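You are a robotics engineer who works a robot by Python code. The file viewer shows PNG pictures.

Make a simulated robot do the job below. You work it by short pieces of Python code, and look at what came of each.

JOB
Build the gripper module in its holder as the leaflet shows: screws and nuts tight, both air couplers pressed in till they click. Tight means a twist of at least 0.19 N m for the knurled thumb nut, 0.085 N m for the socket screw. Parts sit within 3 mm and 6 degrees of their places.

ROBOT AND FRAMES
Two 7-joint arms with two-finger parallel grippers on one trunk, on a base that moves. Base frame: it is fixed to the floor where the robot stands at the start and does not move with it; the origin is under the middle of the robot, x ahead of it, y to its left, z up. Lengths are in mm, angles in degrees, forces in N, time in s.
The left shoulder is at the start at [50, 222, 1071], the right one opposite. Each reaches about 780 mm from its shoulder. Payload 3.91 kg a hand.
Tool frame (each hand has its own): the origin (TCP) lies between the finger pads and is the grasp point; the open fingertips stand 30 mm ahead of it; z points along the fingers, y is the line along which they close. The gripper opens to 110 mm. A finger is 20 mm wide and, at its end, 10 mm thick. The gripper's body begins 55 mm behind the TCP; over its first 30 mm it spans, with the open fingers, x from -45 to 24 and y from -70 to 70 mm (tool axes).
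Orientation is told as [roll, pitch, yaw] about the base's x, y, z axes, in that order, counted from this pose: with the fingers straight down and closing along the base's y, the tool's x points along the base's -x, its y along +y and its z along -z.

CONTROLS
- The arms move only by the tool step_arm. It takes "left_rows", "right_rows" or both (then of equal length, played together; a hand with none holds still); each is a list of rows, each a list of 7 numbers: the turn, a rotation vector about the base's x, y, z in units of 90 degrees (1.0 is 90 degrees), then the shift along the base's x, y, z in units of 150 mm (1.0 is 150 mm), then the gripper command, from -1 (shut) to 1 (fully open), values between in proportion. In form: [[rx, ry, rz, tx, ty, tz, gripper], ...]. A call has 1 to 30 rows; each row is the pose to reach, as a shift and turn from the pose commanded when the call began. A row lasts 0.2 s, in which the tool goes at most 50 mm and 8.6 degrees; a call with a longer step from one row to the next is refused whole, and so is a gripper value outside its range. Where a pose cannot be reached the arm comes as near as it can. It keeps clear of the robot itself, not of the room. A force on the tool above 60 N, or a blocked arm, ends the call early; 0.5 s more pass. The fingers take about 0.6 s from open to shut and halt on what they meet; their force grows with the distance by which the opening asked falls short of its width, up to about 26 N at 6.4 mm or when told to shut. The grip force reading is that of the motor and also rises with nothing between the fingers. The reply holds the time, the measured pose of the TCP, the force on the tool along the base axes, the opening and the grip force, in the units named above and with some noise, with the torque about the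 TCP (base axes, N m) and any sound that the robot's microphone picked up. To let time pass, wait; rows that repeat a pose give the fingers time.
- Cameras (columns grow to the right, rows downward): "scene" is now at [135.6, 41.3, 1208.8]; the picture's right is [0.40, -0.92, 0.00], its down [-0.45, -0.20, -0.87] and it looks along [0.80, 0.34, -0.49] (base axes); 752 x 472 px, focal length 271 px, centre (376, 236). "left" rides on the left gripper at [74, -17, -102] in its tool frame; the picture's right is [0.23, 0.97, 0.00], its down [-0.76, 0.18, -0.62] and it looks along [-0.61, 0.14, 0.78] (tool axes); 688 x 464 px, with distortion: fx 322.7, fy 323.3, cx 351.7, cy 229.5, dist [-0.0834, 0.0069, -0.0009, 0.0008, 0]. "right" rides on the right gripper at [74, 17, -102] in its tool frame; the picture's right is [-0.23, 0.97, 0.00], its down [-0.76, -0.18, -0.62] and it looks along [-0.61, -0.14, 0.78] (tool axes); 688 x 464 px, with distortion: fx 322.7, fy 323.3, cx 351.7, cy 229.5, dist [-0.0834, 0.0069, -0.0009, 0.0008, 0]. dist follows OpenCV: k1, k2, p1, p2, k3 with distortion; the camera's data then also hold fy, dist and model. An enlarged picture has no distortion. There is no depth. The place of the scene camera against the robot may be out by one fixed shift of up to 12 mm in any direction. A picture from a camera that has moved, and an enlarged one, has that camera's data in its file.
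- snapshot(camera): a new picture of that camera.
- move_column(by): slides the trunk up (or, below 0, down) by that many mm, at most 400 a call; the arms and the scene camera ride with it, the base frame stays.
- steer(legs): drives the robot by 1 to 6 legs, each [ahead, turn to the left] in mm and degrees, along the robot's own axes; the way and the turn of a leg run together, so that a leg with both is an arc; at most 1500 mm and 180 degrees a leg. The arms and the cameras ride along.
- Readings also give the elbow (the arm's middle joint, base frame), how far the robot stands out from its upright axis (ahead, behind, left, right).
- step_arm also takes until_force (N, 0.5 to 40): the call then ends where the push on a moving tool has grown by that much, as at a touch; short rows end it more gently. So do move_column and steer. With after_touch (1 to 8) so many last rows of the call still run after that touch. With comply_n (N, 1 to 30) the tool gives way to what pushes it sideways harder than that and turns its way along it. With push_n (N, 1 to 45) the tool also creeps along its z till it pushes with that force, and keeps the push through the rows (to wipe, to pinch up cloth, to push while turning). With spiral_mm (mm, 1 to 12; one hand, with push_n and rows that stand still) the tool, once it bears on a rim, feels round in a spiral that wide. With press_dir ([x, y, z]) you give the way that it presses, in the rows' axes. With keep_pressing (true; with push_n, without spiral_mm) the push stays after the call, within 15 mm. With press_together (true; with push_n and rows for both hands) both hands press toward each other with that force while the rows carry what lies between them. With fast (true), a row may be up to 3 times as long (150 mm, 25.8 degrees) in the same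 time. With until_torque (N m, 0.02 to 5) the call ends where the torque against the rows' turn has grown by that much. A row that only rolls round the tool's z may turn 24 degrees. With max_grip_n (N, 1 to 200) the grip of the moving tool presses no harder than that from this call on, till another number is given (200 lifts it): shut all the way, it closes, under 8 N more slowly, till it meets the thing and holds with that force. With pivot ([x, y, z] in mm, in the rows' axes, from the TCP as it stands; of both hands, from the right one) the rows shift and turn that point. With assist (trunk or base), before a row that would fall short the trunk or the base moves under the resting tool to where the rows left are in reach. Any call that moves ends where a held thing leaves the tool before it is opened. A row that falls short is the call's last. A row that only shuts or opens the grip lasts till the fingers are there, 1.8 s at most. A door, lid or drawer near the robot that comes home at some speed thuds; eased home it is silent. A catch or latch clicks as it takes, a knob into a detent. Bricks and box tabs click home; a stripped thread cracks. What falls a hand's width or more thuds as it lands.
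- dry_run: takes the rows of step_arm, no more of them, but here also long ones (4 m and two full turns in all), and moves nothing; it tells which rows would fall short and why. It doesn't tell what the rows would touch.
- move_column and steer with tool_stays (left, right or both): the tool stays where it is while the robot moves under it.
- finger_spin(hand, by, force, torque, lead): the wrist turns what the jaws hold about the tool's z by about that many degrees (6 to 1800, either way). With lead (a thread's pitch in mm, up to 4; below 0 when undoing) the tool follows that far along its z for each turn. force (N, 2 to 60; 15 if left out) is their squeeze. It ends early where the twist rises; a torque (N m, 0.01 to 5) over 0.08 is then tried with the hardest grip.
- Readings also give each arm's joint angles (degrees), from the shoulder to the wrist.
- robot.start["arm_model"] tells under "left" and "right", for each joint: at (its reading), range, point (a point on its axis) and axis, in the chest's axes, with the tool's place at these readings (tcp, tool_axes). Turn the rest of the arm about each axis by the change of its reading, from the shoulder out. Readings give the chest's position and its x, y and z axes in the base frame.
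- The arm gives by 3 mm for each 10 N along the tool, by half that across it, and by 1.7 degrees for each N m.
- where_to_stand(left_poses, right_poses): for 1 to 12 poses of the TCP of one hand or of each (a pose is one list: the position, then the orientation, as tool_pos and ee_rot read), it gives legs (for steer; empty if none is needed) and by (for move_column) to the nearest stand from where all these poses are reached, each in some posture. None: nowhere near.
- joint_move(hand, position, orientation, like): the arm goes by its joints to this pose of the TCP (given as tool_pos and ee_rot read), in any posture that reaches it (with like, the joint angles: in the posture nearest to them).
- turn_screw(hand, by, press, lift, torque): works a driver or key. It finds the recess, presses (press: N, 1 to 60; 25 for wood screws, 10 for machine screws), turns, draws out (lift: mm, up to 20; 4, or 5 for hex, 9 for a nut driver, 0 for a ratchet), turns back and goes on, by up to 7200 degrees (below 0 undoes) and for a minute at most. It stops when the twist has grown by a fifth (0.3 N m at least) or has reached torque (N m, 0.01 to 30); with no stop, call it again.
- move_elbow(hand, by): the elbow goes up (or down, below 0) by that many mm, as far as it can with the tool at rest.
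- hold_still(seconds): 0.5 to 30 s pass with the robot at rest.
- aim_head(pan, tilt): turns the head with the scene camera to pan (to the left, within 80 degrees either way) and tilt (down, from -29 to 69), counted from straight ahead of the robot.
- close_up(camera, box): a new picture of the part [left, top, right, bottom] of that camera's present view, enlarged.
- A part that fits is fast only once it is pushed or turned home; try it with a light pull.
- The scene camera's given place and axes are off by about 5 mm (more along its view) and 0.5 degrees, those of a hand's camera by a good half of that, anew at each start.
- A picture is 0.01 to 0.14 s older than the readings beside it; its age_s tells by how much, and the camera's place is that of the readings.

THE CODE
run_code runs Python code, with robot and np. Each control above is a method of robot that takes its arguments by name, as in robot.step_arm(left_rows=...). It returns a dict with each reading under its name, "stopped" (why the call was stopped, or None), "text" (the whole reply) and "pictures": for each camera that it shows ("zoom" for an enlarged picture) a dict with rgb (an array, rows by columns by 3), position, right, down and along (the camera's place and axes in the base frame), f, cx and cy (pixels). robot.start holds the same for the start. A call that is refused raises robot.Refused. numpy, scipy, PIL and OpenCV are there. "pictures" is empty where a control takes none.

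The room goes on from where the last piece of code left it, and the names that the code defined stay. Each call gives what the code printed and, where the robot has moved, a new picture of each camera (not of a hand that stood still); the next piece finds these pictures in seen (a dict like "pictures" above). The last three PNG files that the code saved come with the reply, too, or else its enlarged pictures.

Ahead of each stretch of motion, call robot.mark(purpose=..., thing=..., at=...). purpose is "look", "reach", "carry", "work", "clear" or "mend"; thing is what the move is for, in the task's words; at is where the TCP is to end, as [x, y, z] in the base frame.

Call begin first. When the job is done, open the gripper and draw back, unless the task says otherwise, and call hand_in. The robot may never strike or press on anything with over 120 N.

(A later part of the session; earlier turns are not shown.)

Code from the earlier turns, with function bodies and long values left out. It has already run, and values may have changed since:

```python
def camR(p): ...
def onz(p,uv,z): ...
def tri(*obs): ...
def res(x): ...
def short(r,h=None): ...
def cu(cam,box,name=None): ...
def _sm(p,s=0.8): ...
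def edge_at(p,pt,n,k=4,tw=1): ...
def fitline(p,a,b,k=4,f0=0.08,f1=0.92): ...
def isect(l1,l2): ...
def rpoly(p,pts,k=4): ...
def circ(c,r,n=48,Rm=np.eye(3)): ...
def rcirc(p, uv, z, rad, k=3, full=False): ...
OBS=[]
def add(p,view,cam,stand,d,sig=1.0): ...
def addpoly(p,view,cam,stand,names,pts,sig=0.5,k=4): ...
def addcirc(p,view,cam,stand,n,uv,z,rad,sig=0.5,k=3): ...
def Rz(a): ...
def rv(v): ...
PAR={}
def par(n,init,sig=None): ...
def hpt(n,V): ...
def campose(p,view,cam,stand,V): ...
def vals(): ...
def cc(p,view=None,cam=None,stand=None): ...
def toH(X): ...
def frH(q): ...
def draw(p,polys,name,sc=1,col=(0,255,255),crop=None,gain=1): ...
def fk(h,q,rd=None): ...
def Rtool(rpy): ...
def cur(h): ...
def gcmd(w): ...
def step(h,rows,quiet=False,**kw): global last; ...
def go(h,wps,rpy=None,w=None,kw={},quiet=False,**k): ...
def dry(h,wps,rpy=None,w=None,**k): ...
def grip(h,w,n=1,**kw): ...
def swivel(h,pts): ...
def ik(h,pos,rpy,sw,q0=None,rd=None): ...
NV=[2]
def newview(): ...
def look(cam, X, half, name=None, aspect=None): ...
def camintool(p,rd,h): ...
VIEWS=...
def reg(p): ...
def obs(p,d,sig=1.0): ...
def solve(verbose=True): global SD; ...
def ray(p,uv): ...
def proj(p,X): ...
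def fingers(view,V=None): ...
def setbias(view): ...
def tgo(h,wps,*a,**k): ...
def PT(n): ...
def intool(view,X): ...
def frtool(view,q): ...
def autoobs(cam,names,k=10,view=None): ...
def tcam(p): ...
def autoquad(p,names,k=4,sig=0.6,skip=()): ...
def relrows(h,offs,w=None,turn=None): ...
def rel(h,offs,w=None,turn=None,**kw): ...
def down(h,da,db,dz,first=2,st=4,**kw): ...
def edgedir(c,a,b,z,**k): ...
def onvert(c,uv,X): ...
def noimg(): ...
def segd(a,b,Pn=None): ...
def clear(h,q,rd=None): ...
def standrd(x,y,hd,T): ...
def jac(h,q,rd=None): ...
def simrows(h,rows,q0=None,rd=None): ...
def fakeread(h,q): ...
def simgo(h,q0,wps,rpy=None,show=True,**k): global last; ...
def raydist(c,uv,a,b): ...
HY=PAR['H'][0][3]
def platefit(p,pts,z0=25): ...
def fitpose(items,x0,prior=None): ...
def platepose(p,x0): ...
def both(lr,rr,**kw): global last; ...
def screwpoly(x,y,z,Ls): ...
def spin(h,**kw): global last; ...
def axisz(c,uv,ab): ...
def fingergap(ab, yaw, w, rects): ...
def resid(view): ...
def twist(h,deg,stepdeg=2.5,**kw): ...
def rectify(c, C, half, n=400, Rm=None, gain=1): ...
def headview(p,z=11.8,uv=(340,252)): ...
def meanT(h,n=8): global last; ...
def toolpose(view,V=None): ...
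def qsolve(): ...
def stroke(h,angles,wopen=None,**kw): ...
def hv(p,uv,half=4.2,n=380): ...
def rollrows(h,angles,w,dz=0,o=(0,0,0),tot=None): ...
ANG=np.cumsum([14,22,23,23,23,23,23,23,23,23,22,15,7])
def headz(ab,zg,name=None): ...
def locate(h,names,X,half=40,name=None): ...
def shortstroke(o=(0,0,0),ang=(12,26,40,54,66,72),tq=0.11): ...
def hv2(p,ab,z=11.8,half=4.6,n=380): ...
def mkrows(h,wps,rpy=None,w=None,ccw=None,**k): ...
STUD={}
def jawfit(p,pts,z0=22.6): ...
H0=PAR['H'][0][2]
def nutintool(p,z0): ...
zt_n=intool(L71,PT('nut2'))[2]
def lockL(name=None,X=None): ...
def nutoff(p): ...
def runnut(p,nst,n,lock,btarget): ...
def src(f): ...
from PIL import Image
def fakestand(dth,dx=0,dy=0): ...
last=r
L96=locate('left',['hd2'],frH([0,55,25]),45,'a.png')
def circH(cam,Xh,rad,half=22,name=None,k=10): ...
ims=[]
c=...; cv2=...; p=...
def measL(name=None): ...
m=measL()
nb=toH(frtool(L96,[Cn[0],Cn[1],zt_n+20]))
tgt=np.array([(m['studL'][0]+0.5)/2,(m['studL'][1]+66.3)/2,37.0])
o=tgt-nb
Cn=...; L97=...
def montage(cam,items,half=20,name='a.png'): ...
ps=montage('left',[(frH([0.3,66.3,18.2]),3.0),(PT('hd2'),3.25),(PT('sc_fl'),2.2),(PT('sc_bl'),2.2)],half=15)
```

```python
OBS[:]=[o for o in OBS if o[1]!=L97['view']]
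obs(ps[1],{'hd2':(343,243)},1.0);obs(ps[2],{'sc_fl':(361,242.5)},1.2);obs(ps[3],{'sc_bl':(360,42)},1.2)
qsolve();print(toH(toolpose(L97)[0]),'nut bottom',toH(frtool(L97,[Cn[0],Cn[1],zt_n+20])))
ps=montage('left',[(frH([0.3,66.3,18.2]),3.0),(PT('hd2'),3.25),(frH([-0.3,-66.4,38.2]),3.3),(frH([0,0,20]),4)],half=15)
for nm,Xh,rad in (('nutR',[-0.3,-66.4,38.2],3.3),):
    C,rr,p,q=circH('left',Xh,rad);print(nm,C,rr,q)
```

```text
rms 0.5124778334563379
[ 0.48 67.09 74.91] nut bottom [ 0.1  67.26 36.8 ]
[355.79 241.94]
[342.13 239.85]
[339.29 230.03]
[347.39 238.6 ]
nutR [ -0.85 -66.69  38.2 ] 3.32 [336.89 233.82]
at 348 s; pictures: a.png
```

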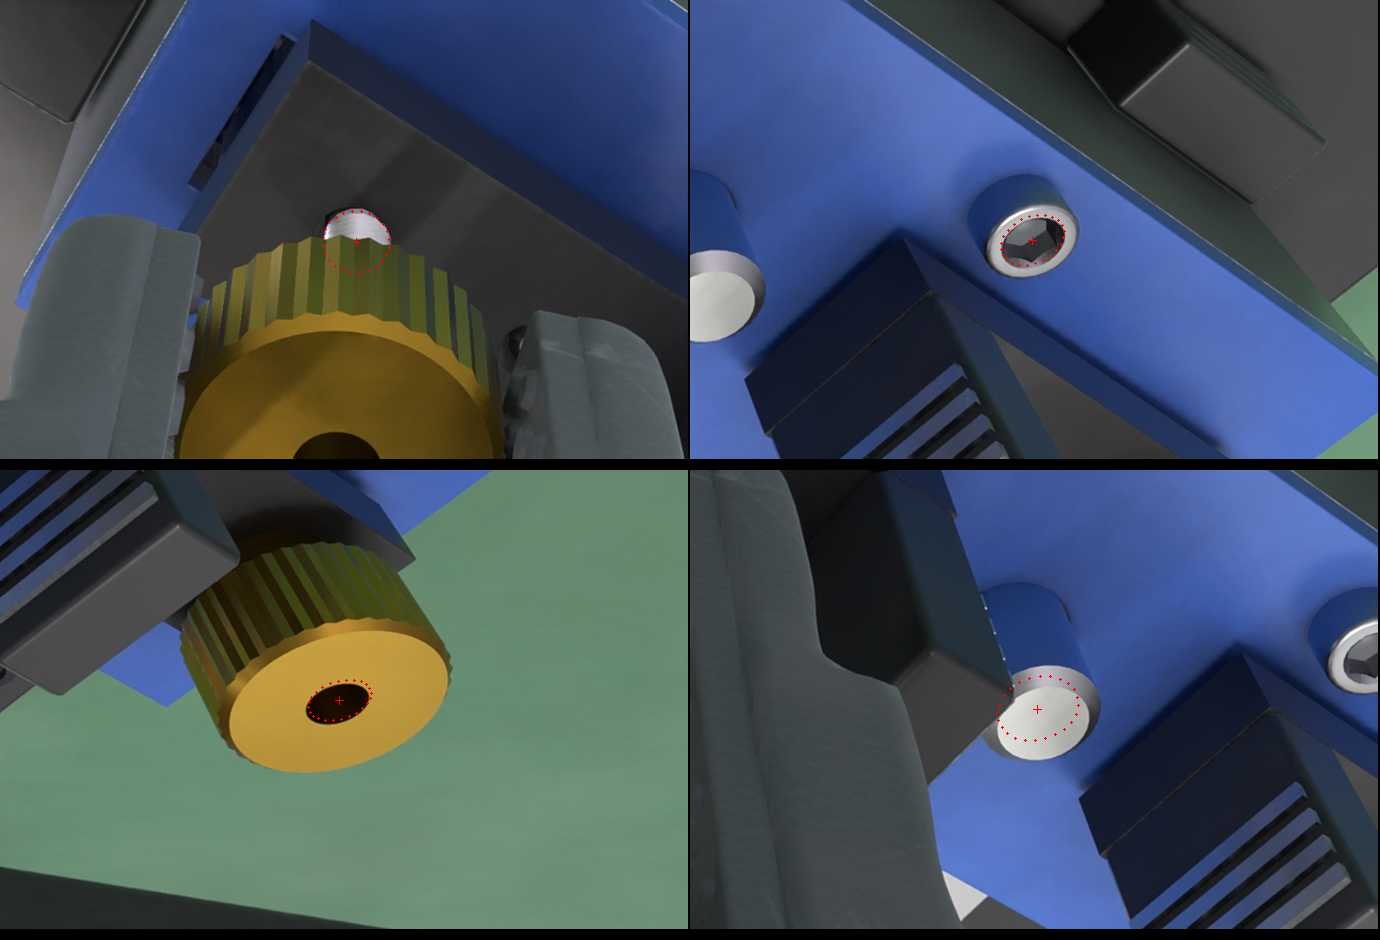

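```python
r=down('left',0.2,-0.75,16,first=2.5,st=2.2,until_force=4)
def lockL2(name=None):
    newview()
    for n,rad in (('sc_bl',2.2),('sc_fl',2.2)):
        pass
    autoobs('left',['hd2'],k=6);p=look('left',frH([0,60,35]),55,name);reg(p);qsolve()
    C=nutintool(p,zt_n);print('   tool',toH(toolpose(p)[0]),'nut top',toH(frtool(p,C)));return p
L98=lockL2('a.png');print(circH('left',[-0.3,-66.4,38.2],3.3)[:2])
```

```text
t=350.4 stopped=stopped in row 8 (left hand): the force on the tool changed by as much as was asked; the commanded pose now lies on the row's line, as far along as the tool got
 left pos [476.6, 461.4, 934.6] rot [0.0, 0.2, -139.8] F [-0.7, 0.3, 0.8] T [-0.05, -0.02, 0.0] w 24.0 gf 26.1
   q [95.9, 45.4, -122.0, 130.3, -105.8, 66.5, 110.9] elbow [371.8, 698.4, 1244.1]
  >> ["left joints allow a turn about the tool's z of: [290.0, -60.0]", "stopped in row 8 (left hand): the force on the tool changed by as much as was asked; the commanded pose now lies on the row's line, as far along as the tool got"]
hd2 d [0.34 0.29] r 3.18 ok
rms 0.5115484632498788
nut in tool [-0.4  -0.17 18.11] 3.307
   tool [ 0.12 66.83 60.7 ] nut top [-0.27 66.92 42.59]
(array([ -1.72, -65.86,  38.2 ]), np.float64(3.32))
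at 350 s; pictures: scene, left, a.png
```

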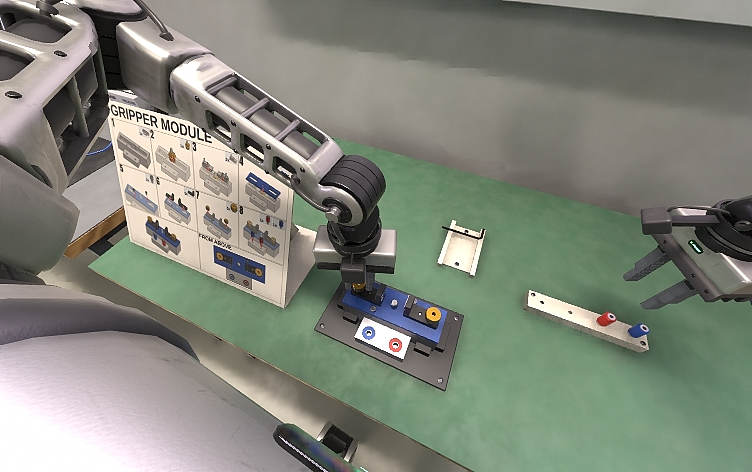

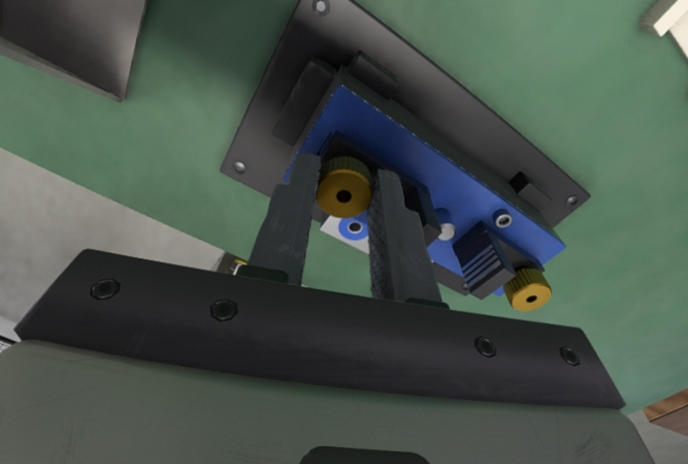

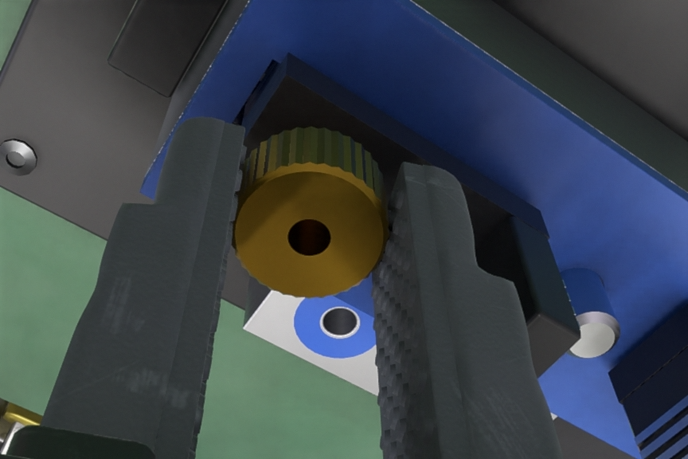

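```python
robot.mark(purpose='work',thing='knurled thumb nut',at=[float(v) for v in frH([0.2,66.7,56.3])])
print(ANG,clear('left',last['left_joint angles']))
r=step('left',rollrows('left',ANG,0,0.73,o=(0.2,0,-0.5)),until_torque=0.22,fast=True);nst=1
print(clear('left',last['left_joint angles']))
def lockL2(name=None):
    newview();y=last['left_ee_rot'][2]
    autoobs('left',['hd2'] if y<-100 else ['hd1'],k=8);p=look('left',frH([0,60,35]),55,name);reg(p);qsolve()
    C=nutintool(p,zt_n);print('   tool',toH(toolpose(p)[0]),'nut top',toH(frtool(p,C)));return p
L99=lockL2('a.png')
```

```text
[ 14  36  59  82 105 128 151 174 197 220 242 257 264] [202. 150. 142.]
t=353.3 stopped=None
 left pos [475.8, 460.9, 932.7] rot [-0.2, 0.3, -43.8] F [-1.0, 0.6, 0.0] T [0.02, -0.04, 0.02] w 24.0 gf 26.2
   q [100.4, 43.1, -127.1, 130.1, -103.9, 62.5, -152.4] elbow [378.6, 693.4, 1261.7]
  >> ["left joints allow a turn about the tool's z of: [20.0, -330.0]"]
[212. 153. 143.]
hd1 d [-0.26  0.6 ] r 3.25 REJECTED
rms 0.5117433965687231
nut in tool [-0.41 -0.17 18.11] 3.31
   tool [-0.38 66.3  59.61] nut top [-0.45 65.9  41.5 ]
at 353 s; pictures: scene, left, a.png
```

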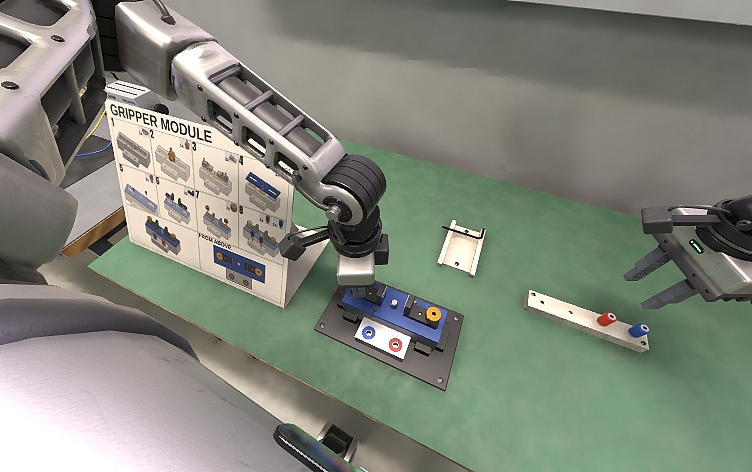

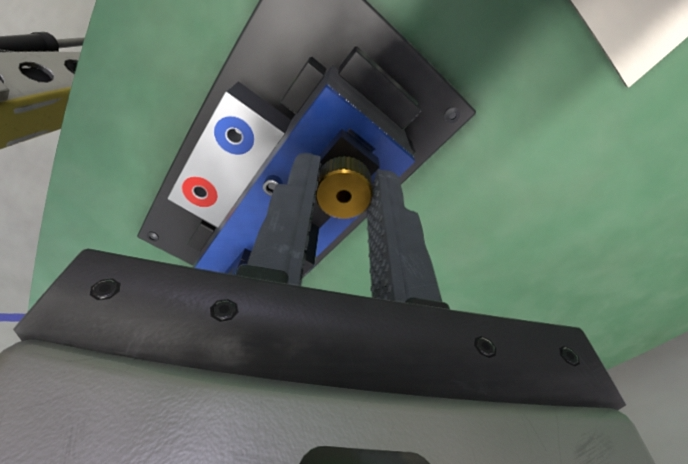

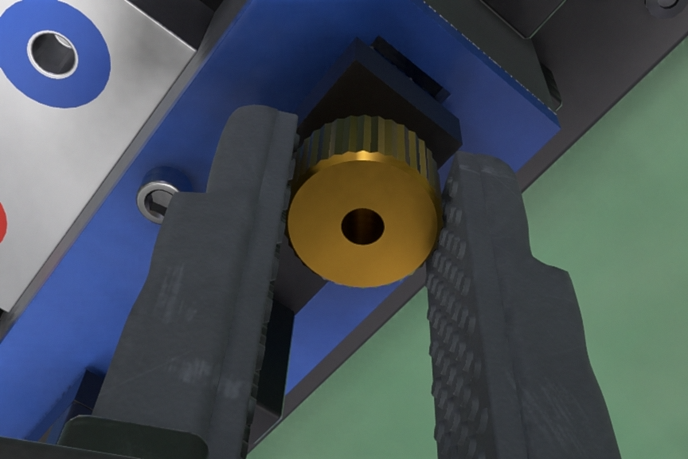

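```python
def lockL2(name=None):
    newview();y=last['left_ee_rot'][2]
    autoobs('left',['hd2'] if y<-100 else ['blue','red'],k=8);p=look('left',frH([0,60,35]),55,name);reg(p);qsolve()
    C=nutintool(p,zt_n);print('   tool',toH(toolpose(p)[0]),'nut top',toH(frtool(p,C)));return p
L99=lockL2()
r=step('left',rollrows('left',[0]+list(-ANG),30.5));print(clear('left',last['left_joint angles']))
p=lockL2('b.png')
if clear('left',last['left_joint angles']).min()>95:
    nst,tight=runnut(p,nst,2,lockL2,66.8);print(nst,tight)
    p=lockL2('a.png')
```

```text
blue d [-2.07 -0.19] r 12.00 ok
red d [-2.43 -0.61] r 11.99 ok
rms 0.5203749940484226
nut in tool [-0.42 -0.16 18.11] 3.306
   tool [ 0.86 65.79 59.9 ] nut top [ 0.81 65.39 41.79]
t=356.7 stopped=None
 left pos [477.0, 460.3, 933.4] rot [-0.1, 0.2, -139.6] F [-0.4, -0.2, 0.4] T [-0.01, -0.04, -0.01] w 29.9 gf 0.1
   q [78.7, 50.2, -102.9, 130.3, -110.0, 78.8, 107.0] elbow [346.2, 710.8, 1186.2]
  >> ["left joints allow a turn about the tool's z of: [290.0, -70.0]"]
[171. 139. 142.]
hd2 d [0.31 0.75] r 3.26 ok
rms 0.5209099790907735
nut in tool [-0.59  0.27 18.11] 3.301
   tool [ 0.23 65.86 59.95] nut top [-0.19 65.47 41.83]
offset [-0.46 -0.45  0.  ] 3.3
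  >> ["left joints allow a turn about the tool's z of: [290.0, -70.0]"]
t=360.5 stopped=None
 left pos [476.9, 460.1, 931.8] rot [-0.1, 0.1, -43.9] F [-0.2, 0.2, 3.8] T [0.03, 0.0, 0.02] w 23.8 gf 26.6
   q [100.1, 43.2, -127.1, 130.2, -104.4, 62.5, -152.3] elbow [380.0, 697.4, 1261.5]
  >> ["left joints allow a turn about the tool's z of: [20.0, -330.0]"]
  >> ["left joints allow a turn about the tool's z of: [290.0, -70.0]"]
[171. 140. 143.] [348.7, 710.5, 1186.4]
hd2 d [1.49 0.13] r 3.24 ok
rms 0.5198999776021902
nut in tool [-0.31 -0.87 18.11] 3.298
   tool [ 1.23 64.78 59.34] nut top [ 0.61 65.55 41.23]
offset [-0.59  0.72  0.  ] 3.3
  >> ["left joints allow a turn about the tool's z of: [290.0, -70.0]"]
t=367.4 stopped=None
 left pos [476.0, 459.4, 931.0] rot [-0.3, 0.0, -43.6] F [-0.3, 0.1, -0.4] T [-0.02, -0.04, 0.0] w 23.3 gf 26.3
   q [100.6, 42.9, -127.8, 130.1, -104.2, 61.7, -152.1] elbow [379.3, 694.6, 1262.2]
  >> ["left joints allow a turn about the tool's z of: [20.0, -330.0]"]
3 False
blue d [-1.21  0.11] r 12.01 ok
red d [-1.52 -0.28] r 12.00 ok
rms 0.5209783806607191
nut in tool [-0.52 -0.22 18.11] 3.301
   tool [ 0.06 65.26 58.19] nut top [-0.01 64.64 40.08]
at 367 s; pictures: scene, b.png, a.png
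```

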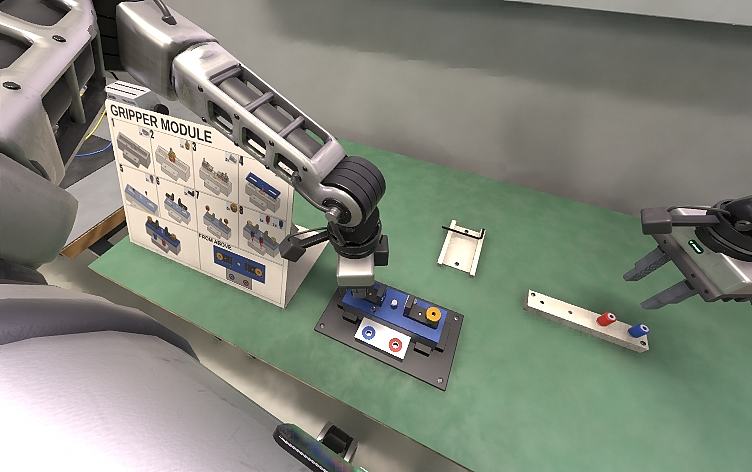

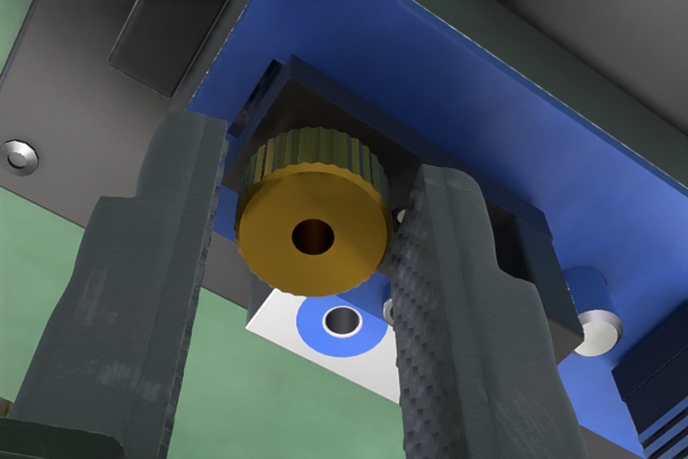

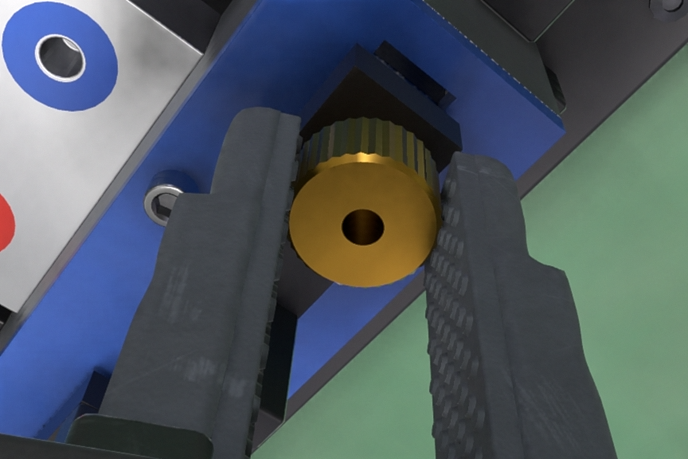

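```python
def strokerows(angles,d,w=0):
    tot=max(angles);d=Rz(HY)@np.array(d,float)
    return [[0.,0.,float(-a/90),*[float(v) for v in d*a/tot/150],gcmd(w)] for a in angles]
def cycle(btarget=66.9,comp=0.5):
    global nst
    r=step('left',rollrows('left',[0]+list(-ANG),30.5),quiet=True);cl=clear('left',last['left_joint angles']);print(cl,r['left_joint angles'])
    p=lockL2('b.png');o,rr=nutoff(p);C=nutintool(p,zt_n);N=toH(frtool(p,C));print('offset',o,rr)
    if np.abs(o).max()>2.4 or abs(rr-3.32)>0.12 or cl.min()<95: print('odd');return None
    o=o*0.7 if np.abs(o).max()>0.45 else o*0
    r=step('left',relrows('left',[o])*(1 if o.any() else 0)+relrows('left',[o],w=0),quiet=True)
    if not 22.5<r['left_gripper_width']<24.6: print('odd width');return None
    db=np.clip(btarget-N[1]+comp,-1,2.0);print('db',db)
    r=step('left',strokerows(ANG,[0,db,-0.73]),until_torque=0.22,fast=True);nst+=1
    p=lockL2('a.png');return r
r=cycle();print(nst)
```

```text
>> ["left joints allow a turn about the tool's z of: [290.0, -70.0]"]
[169. 138. 142.] [78.2, 50.1, -102.8, 130.1, -110.3, 78.8, 106.9]
hd2 d [-0.21  1.28] r 3.25 ok
rms 0.5211338985047047
nut in tool [-1.01  1.1  18.11] 3.331
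   tool [ 0.51 65.86 57.49] nut top [-0.09 64.59 39.38]
nut in tool [-1.01  1.1  18.11] 3.331
offset [-0.58 -1.37  0.  ] 3.3314708940964652
  >> ["left joints allow a turn about the tool's z of: [290.0, -70.0]"]
db 2.0
t=374.6 stopped=None
 left pos [476.8, 460.5, 929.8] rot [-0.4, 0.1, -43.8] F [0.5, 0.8, -0.7] T [0.03, -0.02, 0.04] w 23.7 gf 26.2
   q [99.6, 43.5, -127.1, 129.9, -104.7, 62.2, -152.6] elbow [377.0, 696.4, 1259.2]
  >> ["left joints allow a turn about the tool's z of: [20.0, -330.0]"]
blue d [-0.84 -0.4 ] r 12.00 ok
red d [-1.2  -0.87] r 12.00 ok
rms 0.5330481595589558 |   out L94 red [2.41 1.38]
nut in tool [-0.73 -0.15 18.11] 3.32
   tool [ 0.86 66.48 56.64] nut top [ 0.92 65.72 38.53]
4
at 375 s; pictures: scene, b.png, a.png
```

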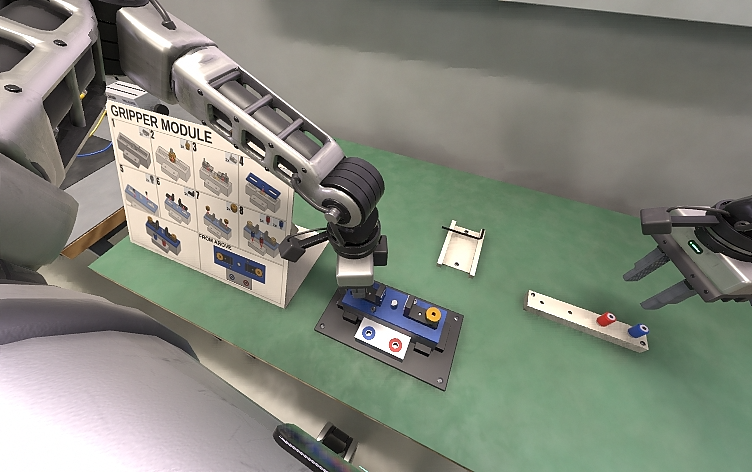

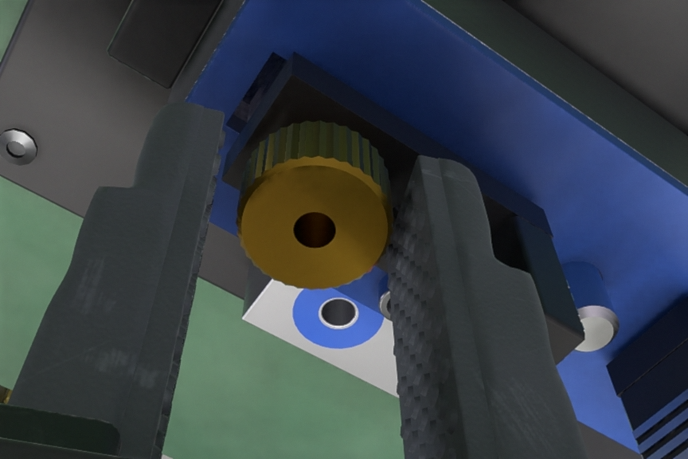

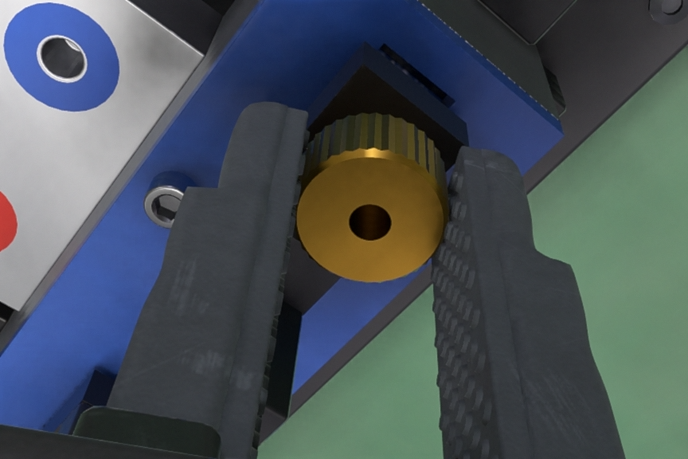

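```python
def nutdepth(p):
    T=tcam(p);z=zt_n
    q,rr,C=rcirc(T,proj(T,[0,0,z])[0],z,3.3,10,full=True);q,R_,C2=rcirc(T,q,z,11.0,4,full=True);return R_,C2
print('ref',nutdepth(L98),nutdepth(L99))
p=look('left',frH([0,60,35]),55);print('now',nutdepth(p))
R0_=nutdepth(L99)[0];R1=nutdepth(p)[0];zc=tcam(p)['position'][2]
zt_new=zc+(18.11-zc)*R0_/R1;print(zt_new,toH(toolpose(p)[0])[2]-(42.6-0.733*nst))
```

```text
ref (np.float64(11.56838507320882), array([-0.49, -0.21, 18.11])) (np.float64(11.547911896193705), array([-0.48, -0.17, 18.11]))
now (np.float64(11.590676736797121), array([-0.77, -0.14, 18.11]))
17.67855675712599 16.967801787695983
at 375 s; pictures: 1250_zoom.png
```

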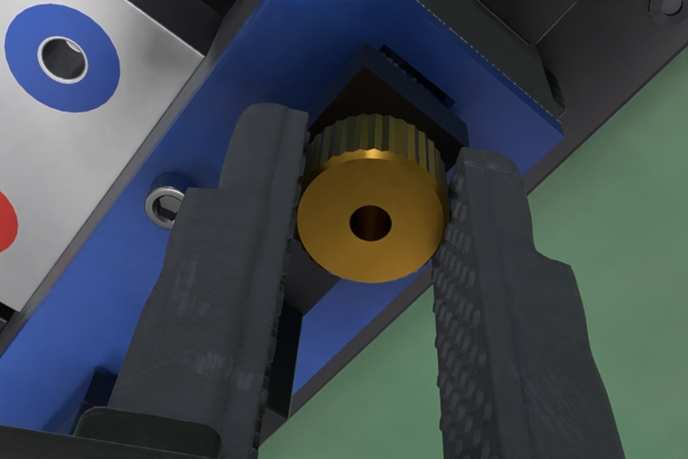

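```python
zt_n=17.5
r=cycle();print(nst)
```

```text
>> ["left joints allow a turn about the tool's z of: [290.0, -70.0]"]
[170. 138. 141.] [79.0, 50.0, -104.1, 130.2, -110.5, 78.1, 107.1]
hd2 d [-0.1  -0.39] r 3.26 ok
rms 0.5329420386692889 |   out L94 red [2.43 1.4 ]
nut in tool [ 0.31  0.4  17.5 ] 3.317
   tool [-0.41 66.01 56.11] nut top [ 0.02 65.85 38.61]
nut in tool [ 0.31  0.4  17.5 ] 3.317
offset [ 0.43 -0.27  0.  ] 3.3171067148184266
  >> ["left joints allow a turn about the tool's z of: [290.0, -70.0]"]
db 1.5521977378773784
t=381.5 stopped=None
 left pos [475.7, 463.4, 929.5] rot [-0.4, 0.1, -43.6] F [0.9, 0.9, 0.2] T [-0.02, 0.0, 0.03] w 24.2 gf 26.3
   q [99.5, 43.8, -127.3, 129.9, -104.9, 62.2, -152.5] elbow [374.5, 694.9, 1258.6]
  >> ["left joints allow a turn about the tool's z of: [20.0, -330.0]"]
blue d [-2.04  0.64] r 11.98 ok
red d [-3.34  0.04] r 11.96 ok
rms 0.658240132080795 |   out L96 blue [-2.61 -1.26] |   out L96 red [9.73 4.06]
nut in tool [ 0.3  -0.25 17.5 ] 3.306
   tool [ 1.37 67.64 57.59] nut top [ 0.91 67.79 40.09]
5
at 382 s; pictures: scene, b.png, a.png
```

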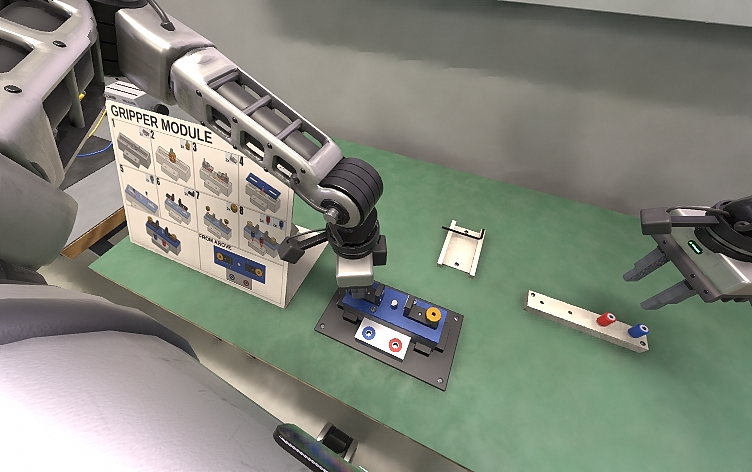

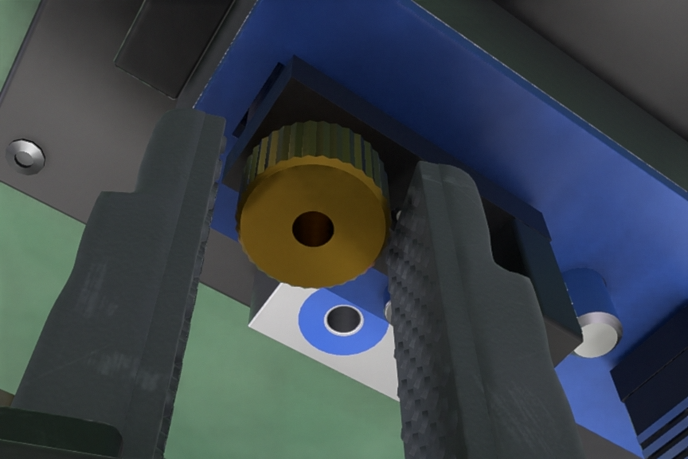

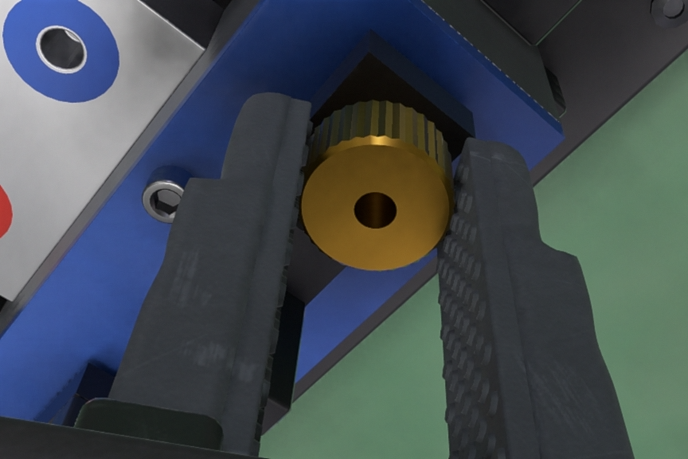

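```python
v='L%d'%NV[0];OBS[:]=[o for o in OBS if o[1]!=v];qsolve()
ps=montage('left',[(PT('blue'),12),(PT('red'),12),(PT('sc_bl'),2.2),(PT('sc_fr'),2.2)],half=22)
for n in ('blue','red'): print(circH('left',toH(PT(n)),12,half=30,k=16)[:2],toH(PT(n)))
print(ps[0].get('age_s'),ps[1].get('age_s'))
```

```text
rms 0.5339072951962952 |   out L94 red [2.47 1.41]
[347.12 236.18]
[348.39 235.87]
[337.81 235.62]
[352.9  229.74]
(array([-52.84,  26.76, -21.97]), np.float64(11.93)) [-52.01  25.02 -21.97]
(array([-54.32, -23.21, -21.97]), np.float64(11.92)) [-52.01 -25.02 -21.97]
0.115 0.115
at 382 s; pictures: a.png
```

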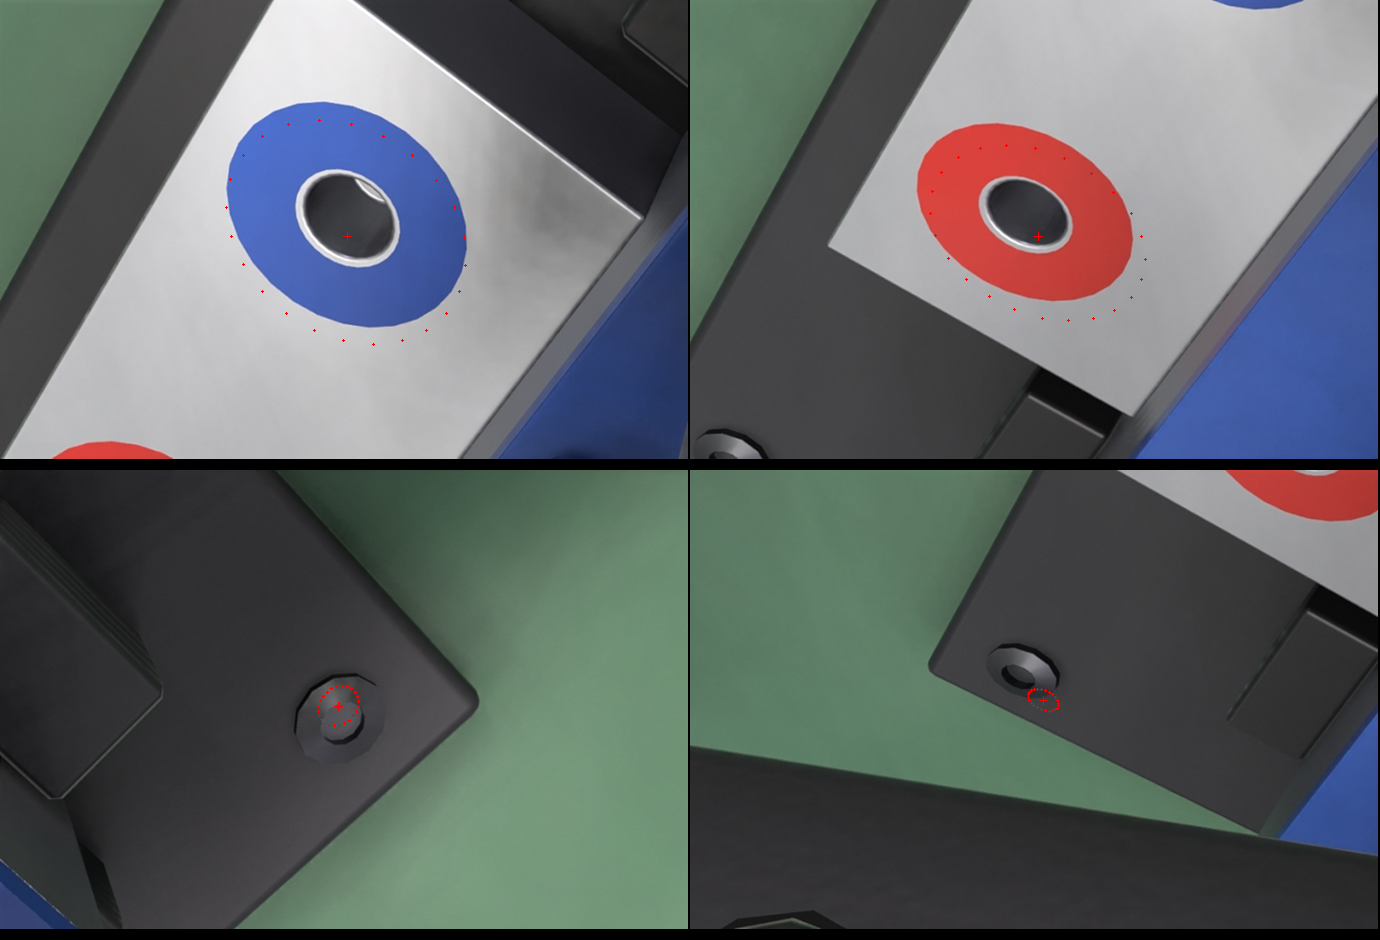

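```python
def cycle(btarget=66.9,comp=0.5,ang=None,tq=0.22):
    global nst
    r=step('left',rollrows('left',[0]+list(-ANG),30.5),quiet=True);cl=clear('left',last['left_joint angles']);print(cl,r['left_joint angles'],r['left_ee_rot'])
    p=lockL2('b.png');o,rr=nutoff(p);C=nutintool(p,zt_n);N=toH(frtool(p,C));print('offset',o,rr)
    if np.abs(o).max()>2.4 or abs(rr-3.32)>0.12 or cl.min()<95: print('odd');return None
    o=o*0.7 if np.abs(o).max()>0.45 else o*0
    r=step('left',relrows('left',[o])*(1 if o.any() else 0)+relrows('left',[o],w=0),quiet=True)
    if not 22.5<r['left_gripper_width']<24.6: print('odd width');return None
    db=np.clip(btarget-N[1]+comp,-1,2.0);print('db',db,r['t'],r['left_ee_rot'])
    r=step('left',strokerows(ANG if ang is None else ang,[0,db,-0.73]),until_torque=tq,fast=True);nst+=1
    p=lockL2('a.png');return r
A6=[14,36,59,82,102,116,126]+list(range(133,265,7));print(len(A6),A6)
r=cycle(66.9,0.0,A6,0.23);print(nst)
```

```text
26 [14, 36, 59, 82, 102, 116, 126, 133, 140, 147, 154, 161, 168, 175, 182, 189, 196, 203, 210, 217, 224, 231, 238, 245, 252, 259]
  >> ["left joints allow a turn about the tool's z of: [290.0, -70.0]"]
[171. 138. 139.] [78.2, 50.5, -103.4, 130.1, -110.8, 78.4, 106.7] [-0.3, 0.2, -139.5]
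hd2 d [0.89 1.02] r 3.18 ok
rms 0.532996770493848 |   out L94 red [2.44 1.4 ]
nut in tool [-0.63  0.23 17.5 ] 3.33
   tool [ 0.25 67.82 54.75] nut top [-0.23 67.49 37.24]
nut in tool [-0.63  0.23 17.5 ] 3.33
offset [-0.52 -0.43  0.  ] 3.3304045847512795
  >> ["left joints allow a turn about the tool's z of: [290.0, -70.0]"]
db -0.5857821260621989 385.6 [-0.3, 0.2, -139.6]
t=388.8 stopped=stopped in row 11 (left hand): the torque grew by the amount asked; the commanded pose is now the measured one
 left pos [474.6, 462.8, 929.8] rot [-0.2, 0.4, 72.0] F [-1.5, 0.6, -0.6] T [-0.07, 0.01, -0.03] w 23.5 gf 26.2
   q [90.0, 48.0, -116.8, 130.2, -107.9, 69.4, -39.0] elbow [360.1, 704.8, 1224.5]
  >> ["left joints allow a turn about the tool's z of: [140.0, -220.0]", 'stopped in row 11 (left hand): the torque grew by the amount asked; the commanded pose is now the measured one']
blue d [-0.3  -2.01] r 11.91 ok
red not in view
rms 0.5333740035834614 |   out L94 red [2.48 1.39]
nut in tool [-0.67 -0.19 17.5 ] 3.33
   tool [-0.65 67.71 55.95] nut top [-0.12 67.99 38.45]
6
at 389 s; pictures: scene, left, b.png, a.png
```

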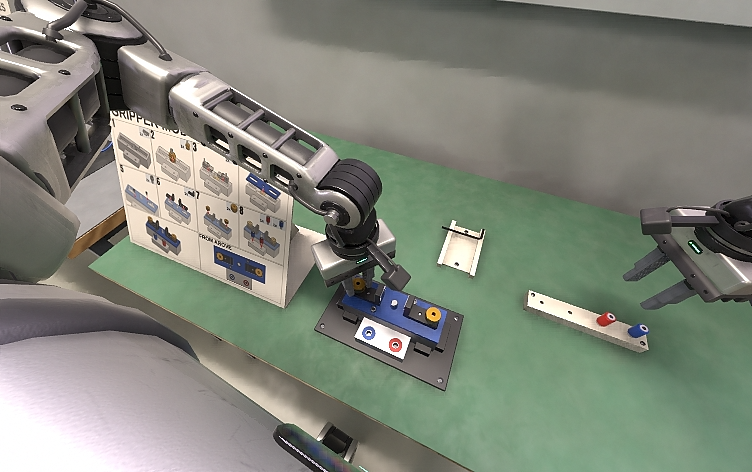

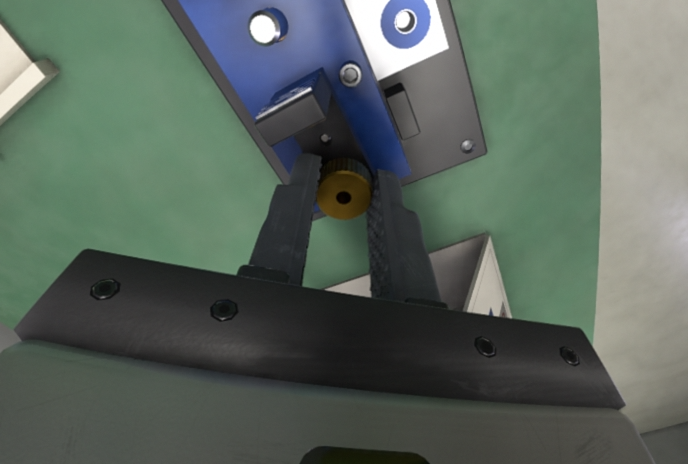

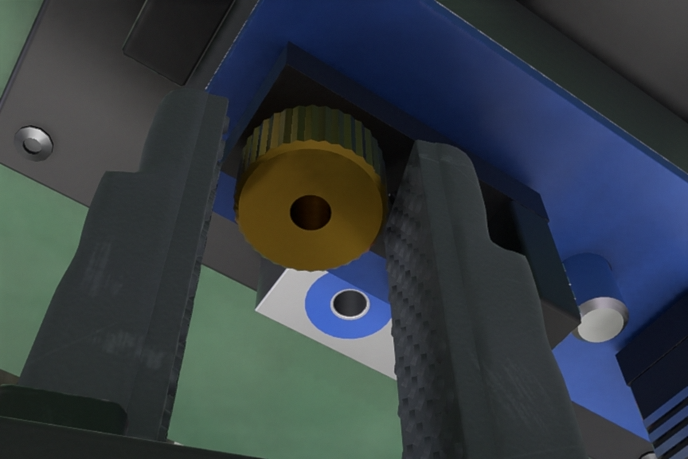

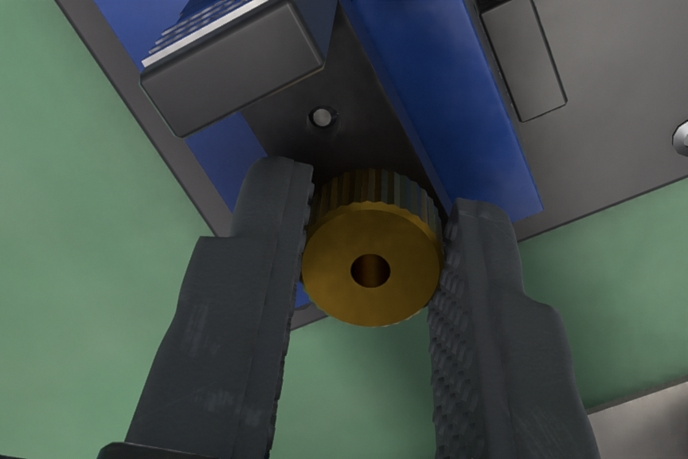

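```python
r=step('left',rollrows('left',[7,14,20,24],0))
print(r['left_ft_torque'])
```

```text
t=390.0 stopped=None
 left pos [474.4, 462.5, 929.7] rot [-0.1, 0.5, 48.7] F [0.0, 0.5, 0.6] T [0.01, 0.01, 0.19] w 24.4 gf 26.1
   q [91.3, 47.4, -118.2, 130.1, -107.3, 68.5, -62.2] elbow [364.2, 707.1, 1229.8]
  >> ["left joints allow a turn about the tool's z of: [110.0, -240.0]"]
[0.01, 0.01, 0.19]
at 390 s; pictures: scene, left
```

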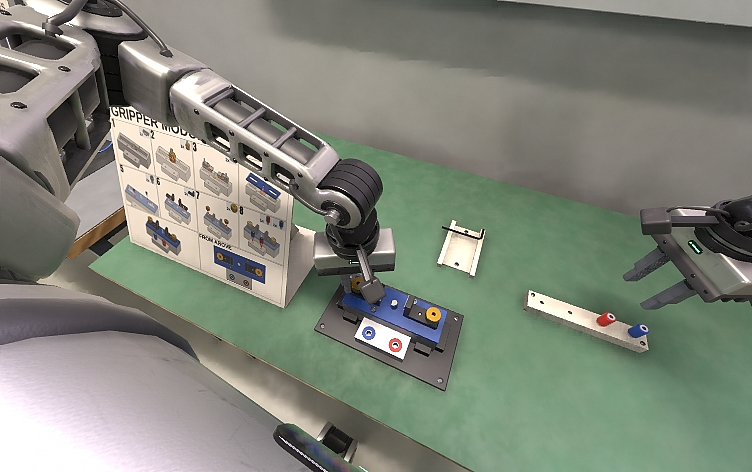

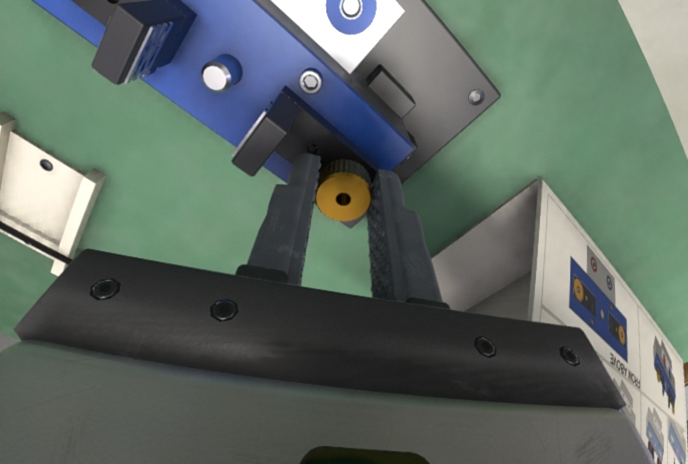

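```python
pA=look('left',frH([0,67,38]),30,'b.png');nutintool(pA,zt_n)
r=step('left',rollrows('left',[6,10,10,10],0))
print([l for l in r['text'].split('\n') if 'torque' in l or 'force' in l])
pB=look('left',frH([0,67,38]),30,'a.png');nutintool(pB,zt_n)
print(robot.snapshot(camera='left')['text'])
```

```text
nut in tool [-1.48 -0.2  17.5 ] 3.349
t=390.8 stopped=None
 left pos [474.5, 462.9, 929.7] rot [-0.1, 0.6, 38.8] F [-1.2, -1.0, 0.1] T [-0.02, 0.06, 0.02] w 23.9 gf 26.0
   q [92.6, 46.9, -119.7, 129.8, -106.7, 67.5, -72.1] elbow [367.7, 702.2, 1234.3]
  >> ["left joints allow a turn about the tool's z of: [100.0, -250.0]"]
['left_force: [-1.2, -1.0, 0.1]', 'left_mean force: [-1.09, -1.04, -0.37]', 'left_ft_torque: [-0.02, 0.06, 0.02]', 'left_grasp_force: 26.0', 'right_force: [-0.9, 1.1, 1.0]', 'right_mean force: [0.01, -0.1, 0.1]', 'right_ft_torque: [0.0, -0.03, -0.01]', 'right_grasp_force: 0.1']
nut in tool [-1.22 -0.21 17.5 ] 3.339
taken
at 391 s; pictures: scene, left, b.png, a.png
```

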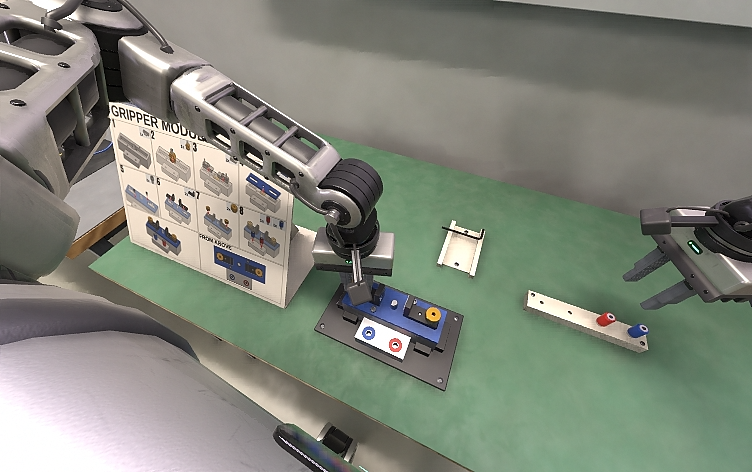

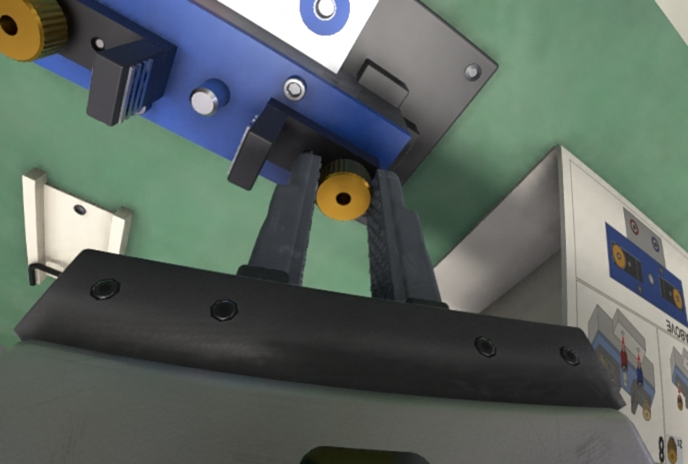

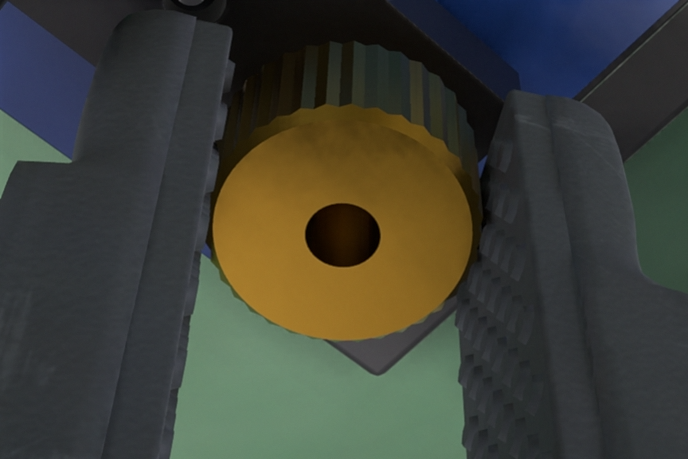

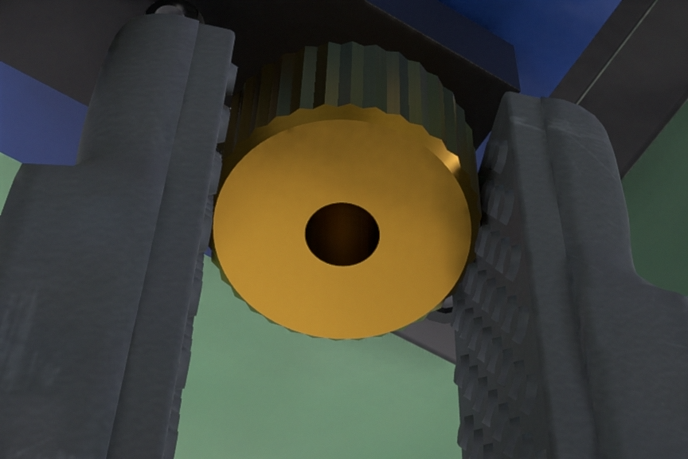

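```python
from scipy.ndimage import map_coordinates
def unwrap(p,zt=17.5):
    T=tcam(p);C=nutintool(p,zt);th=np.radians(np.arange(-60,60,0.1));rows=[]
    for dz in np.arange(-0.5,9,0.08):
        X=np.c_[C[0]+12.45*np.cos(th),C[1]+12.45*np.sin(th),np.full_like(th,zt+dz)];uv=proj(T,X)
        rows.append(np.stack([map_coordinates(p['rgb'][...,c].astype(float),[uv[:,1],uv[:,0]],order=1) for c in range(3)],-1))
    return np.array(rows)[::-1]
PS=[VIEWS['L%d'%(NV[0]-1)][0],VIEWS['L%d'%NV[0]][0],pA,pB]
print([p['read']['left_ee_rot'] for p in PS])
U=[unwrap(p) for p in PS]
im=np.vstack([np.vstack([255*(u/255)**0.6,np.full((3,u.shape[1],3),255)]) for u in U]).clip(0,255).astype(np.uint8)
im[:,::100]=(im[:,::100]*0.5+np.array([127,0,0])).astype(np.uint8)
Image.fromarray(im).save('a.png')
```

```text
[[-0.3, 0.2, -139.5], [-0.2, 0.4, 72.0], [-0.1, 0.5, 48.7], [-0.1, 0.6, 38.8]]
nut in tool [ 0.  -0.  17.5] 3.3
nut in tool [ 0.  -0.  17.5] 3.3
nut in tool [-1.48 -0.2  17.5 ] 3.349
nut in tool [-1.22 -0.21 17.5 ] 3.339
at 391 s; pictures: a.png
```

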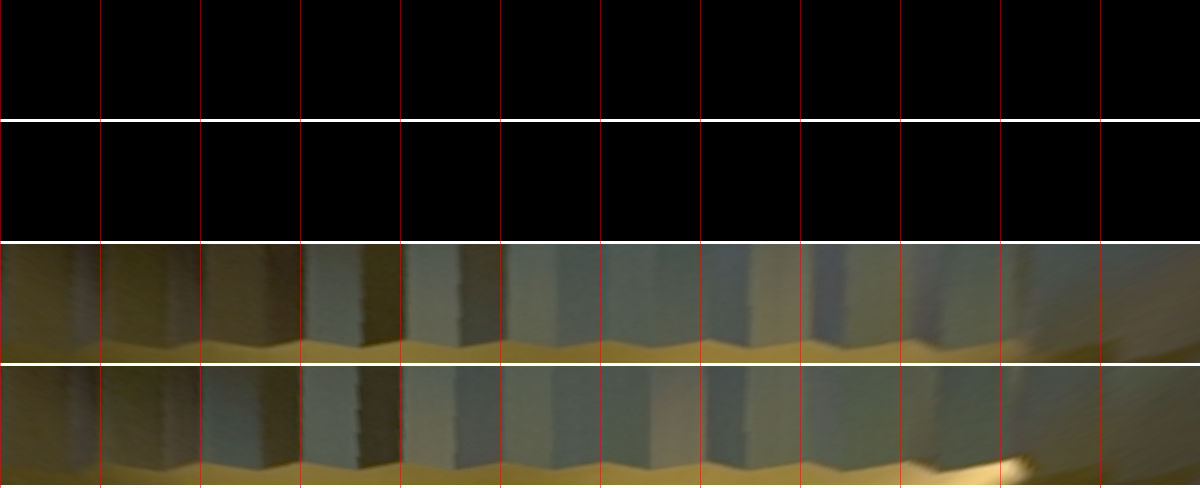

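```python
cands=[(k,v) for k,v in list(globals().items()) if isinstance(v,dict) and 'rgb' in v and v.get('cam')=='left' and 'read' in v and v['read']['t']>380]
print([(k,v['read']['t'],v['read']['left_ee_rot']) for k,v in cands])
print([(o[1],o[4],o[0]['read']['t']) for o in OBS[-4:]])
print(last['left_joint angles'],last['left_gripper_width'])
```

```text
Traceback (most recent call last):
  File "code139", line 1, in <module>
    cands=[(k,v) for k,v in list(globals().items()) if isinstance(v,dict) and 'rgb' in v and v.get('cam')=='left' and 'read' in v and v['read']['t']>380]
                                                                                                                                      ~~~~~~~~~^^^^^
KeyError: 't'
at 391 s; pictures: none, as the robot has not moved
```

```python
cands=[(k,v) for k,v in list(globals().items()) if isinstance(v,dict) and 'rgb' in v and v.get('cam')=='left' and 'read' in v and v['read'].get('t',0)>380]
print([(k,v['read']['t'],v['read']['left_ee_rot']) for k,v in cands])
print([(o[1],o[4],o[0]['read']['t']) for o in OBS[-4:]])
```

```text
[('pA', 390.0, [-0.1, 0.5, 48.7]), ('pB', 390.8, [-0.1, 0.6, 38.8])]
[('L94', 'red', 374.6), ('L95', 'hd2', 378.0), ('L97', 'hd2', 384.9), ('L98', 'blue', 388.8)]
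at 391 s; pictures: none, as the robot has not moved
```

```python
R100=locate('right',['cred','cblue'],(PT('cred')+PT('cblue'))/2-[0,0,12],55,'a.png')
print(toH(PT('cred')),toH(PT('cblue')),SD['X_cred'],SD['X_cblue'])
p=look('scene',(PT('cred')+PT('cblue'))/2-[0,0,15],50,'b.png')
z=cu('scene',[200,200,300,270],'c.png')
```

```text
cred d [-0.66 -0.85] r 3.12 ok
cblue d [-0.75 -0.79] r 3.11 ok
rms 0.5315174223420079 |   out L94 red [2.43 1.37]
tool [ 141.55 -342.03  108.79] [  0.04   0.1  -45.03]
[ 140.22 -355.02   -3.26] [ 140.23 -405.03   -3.3 ] [0.2  0.21 0.48] [0.22 0.25 0.49]
at 391 s; pictures: a.png, b.png, c.png
```

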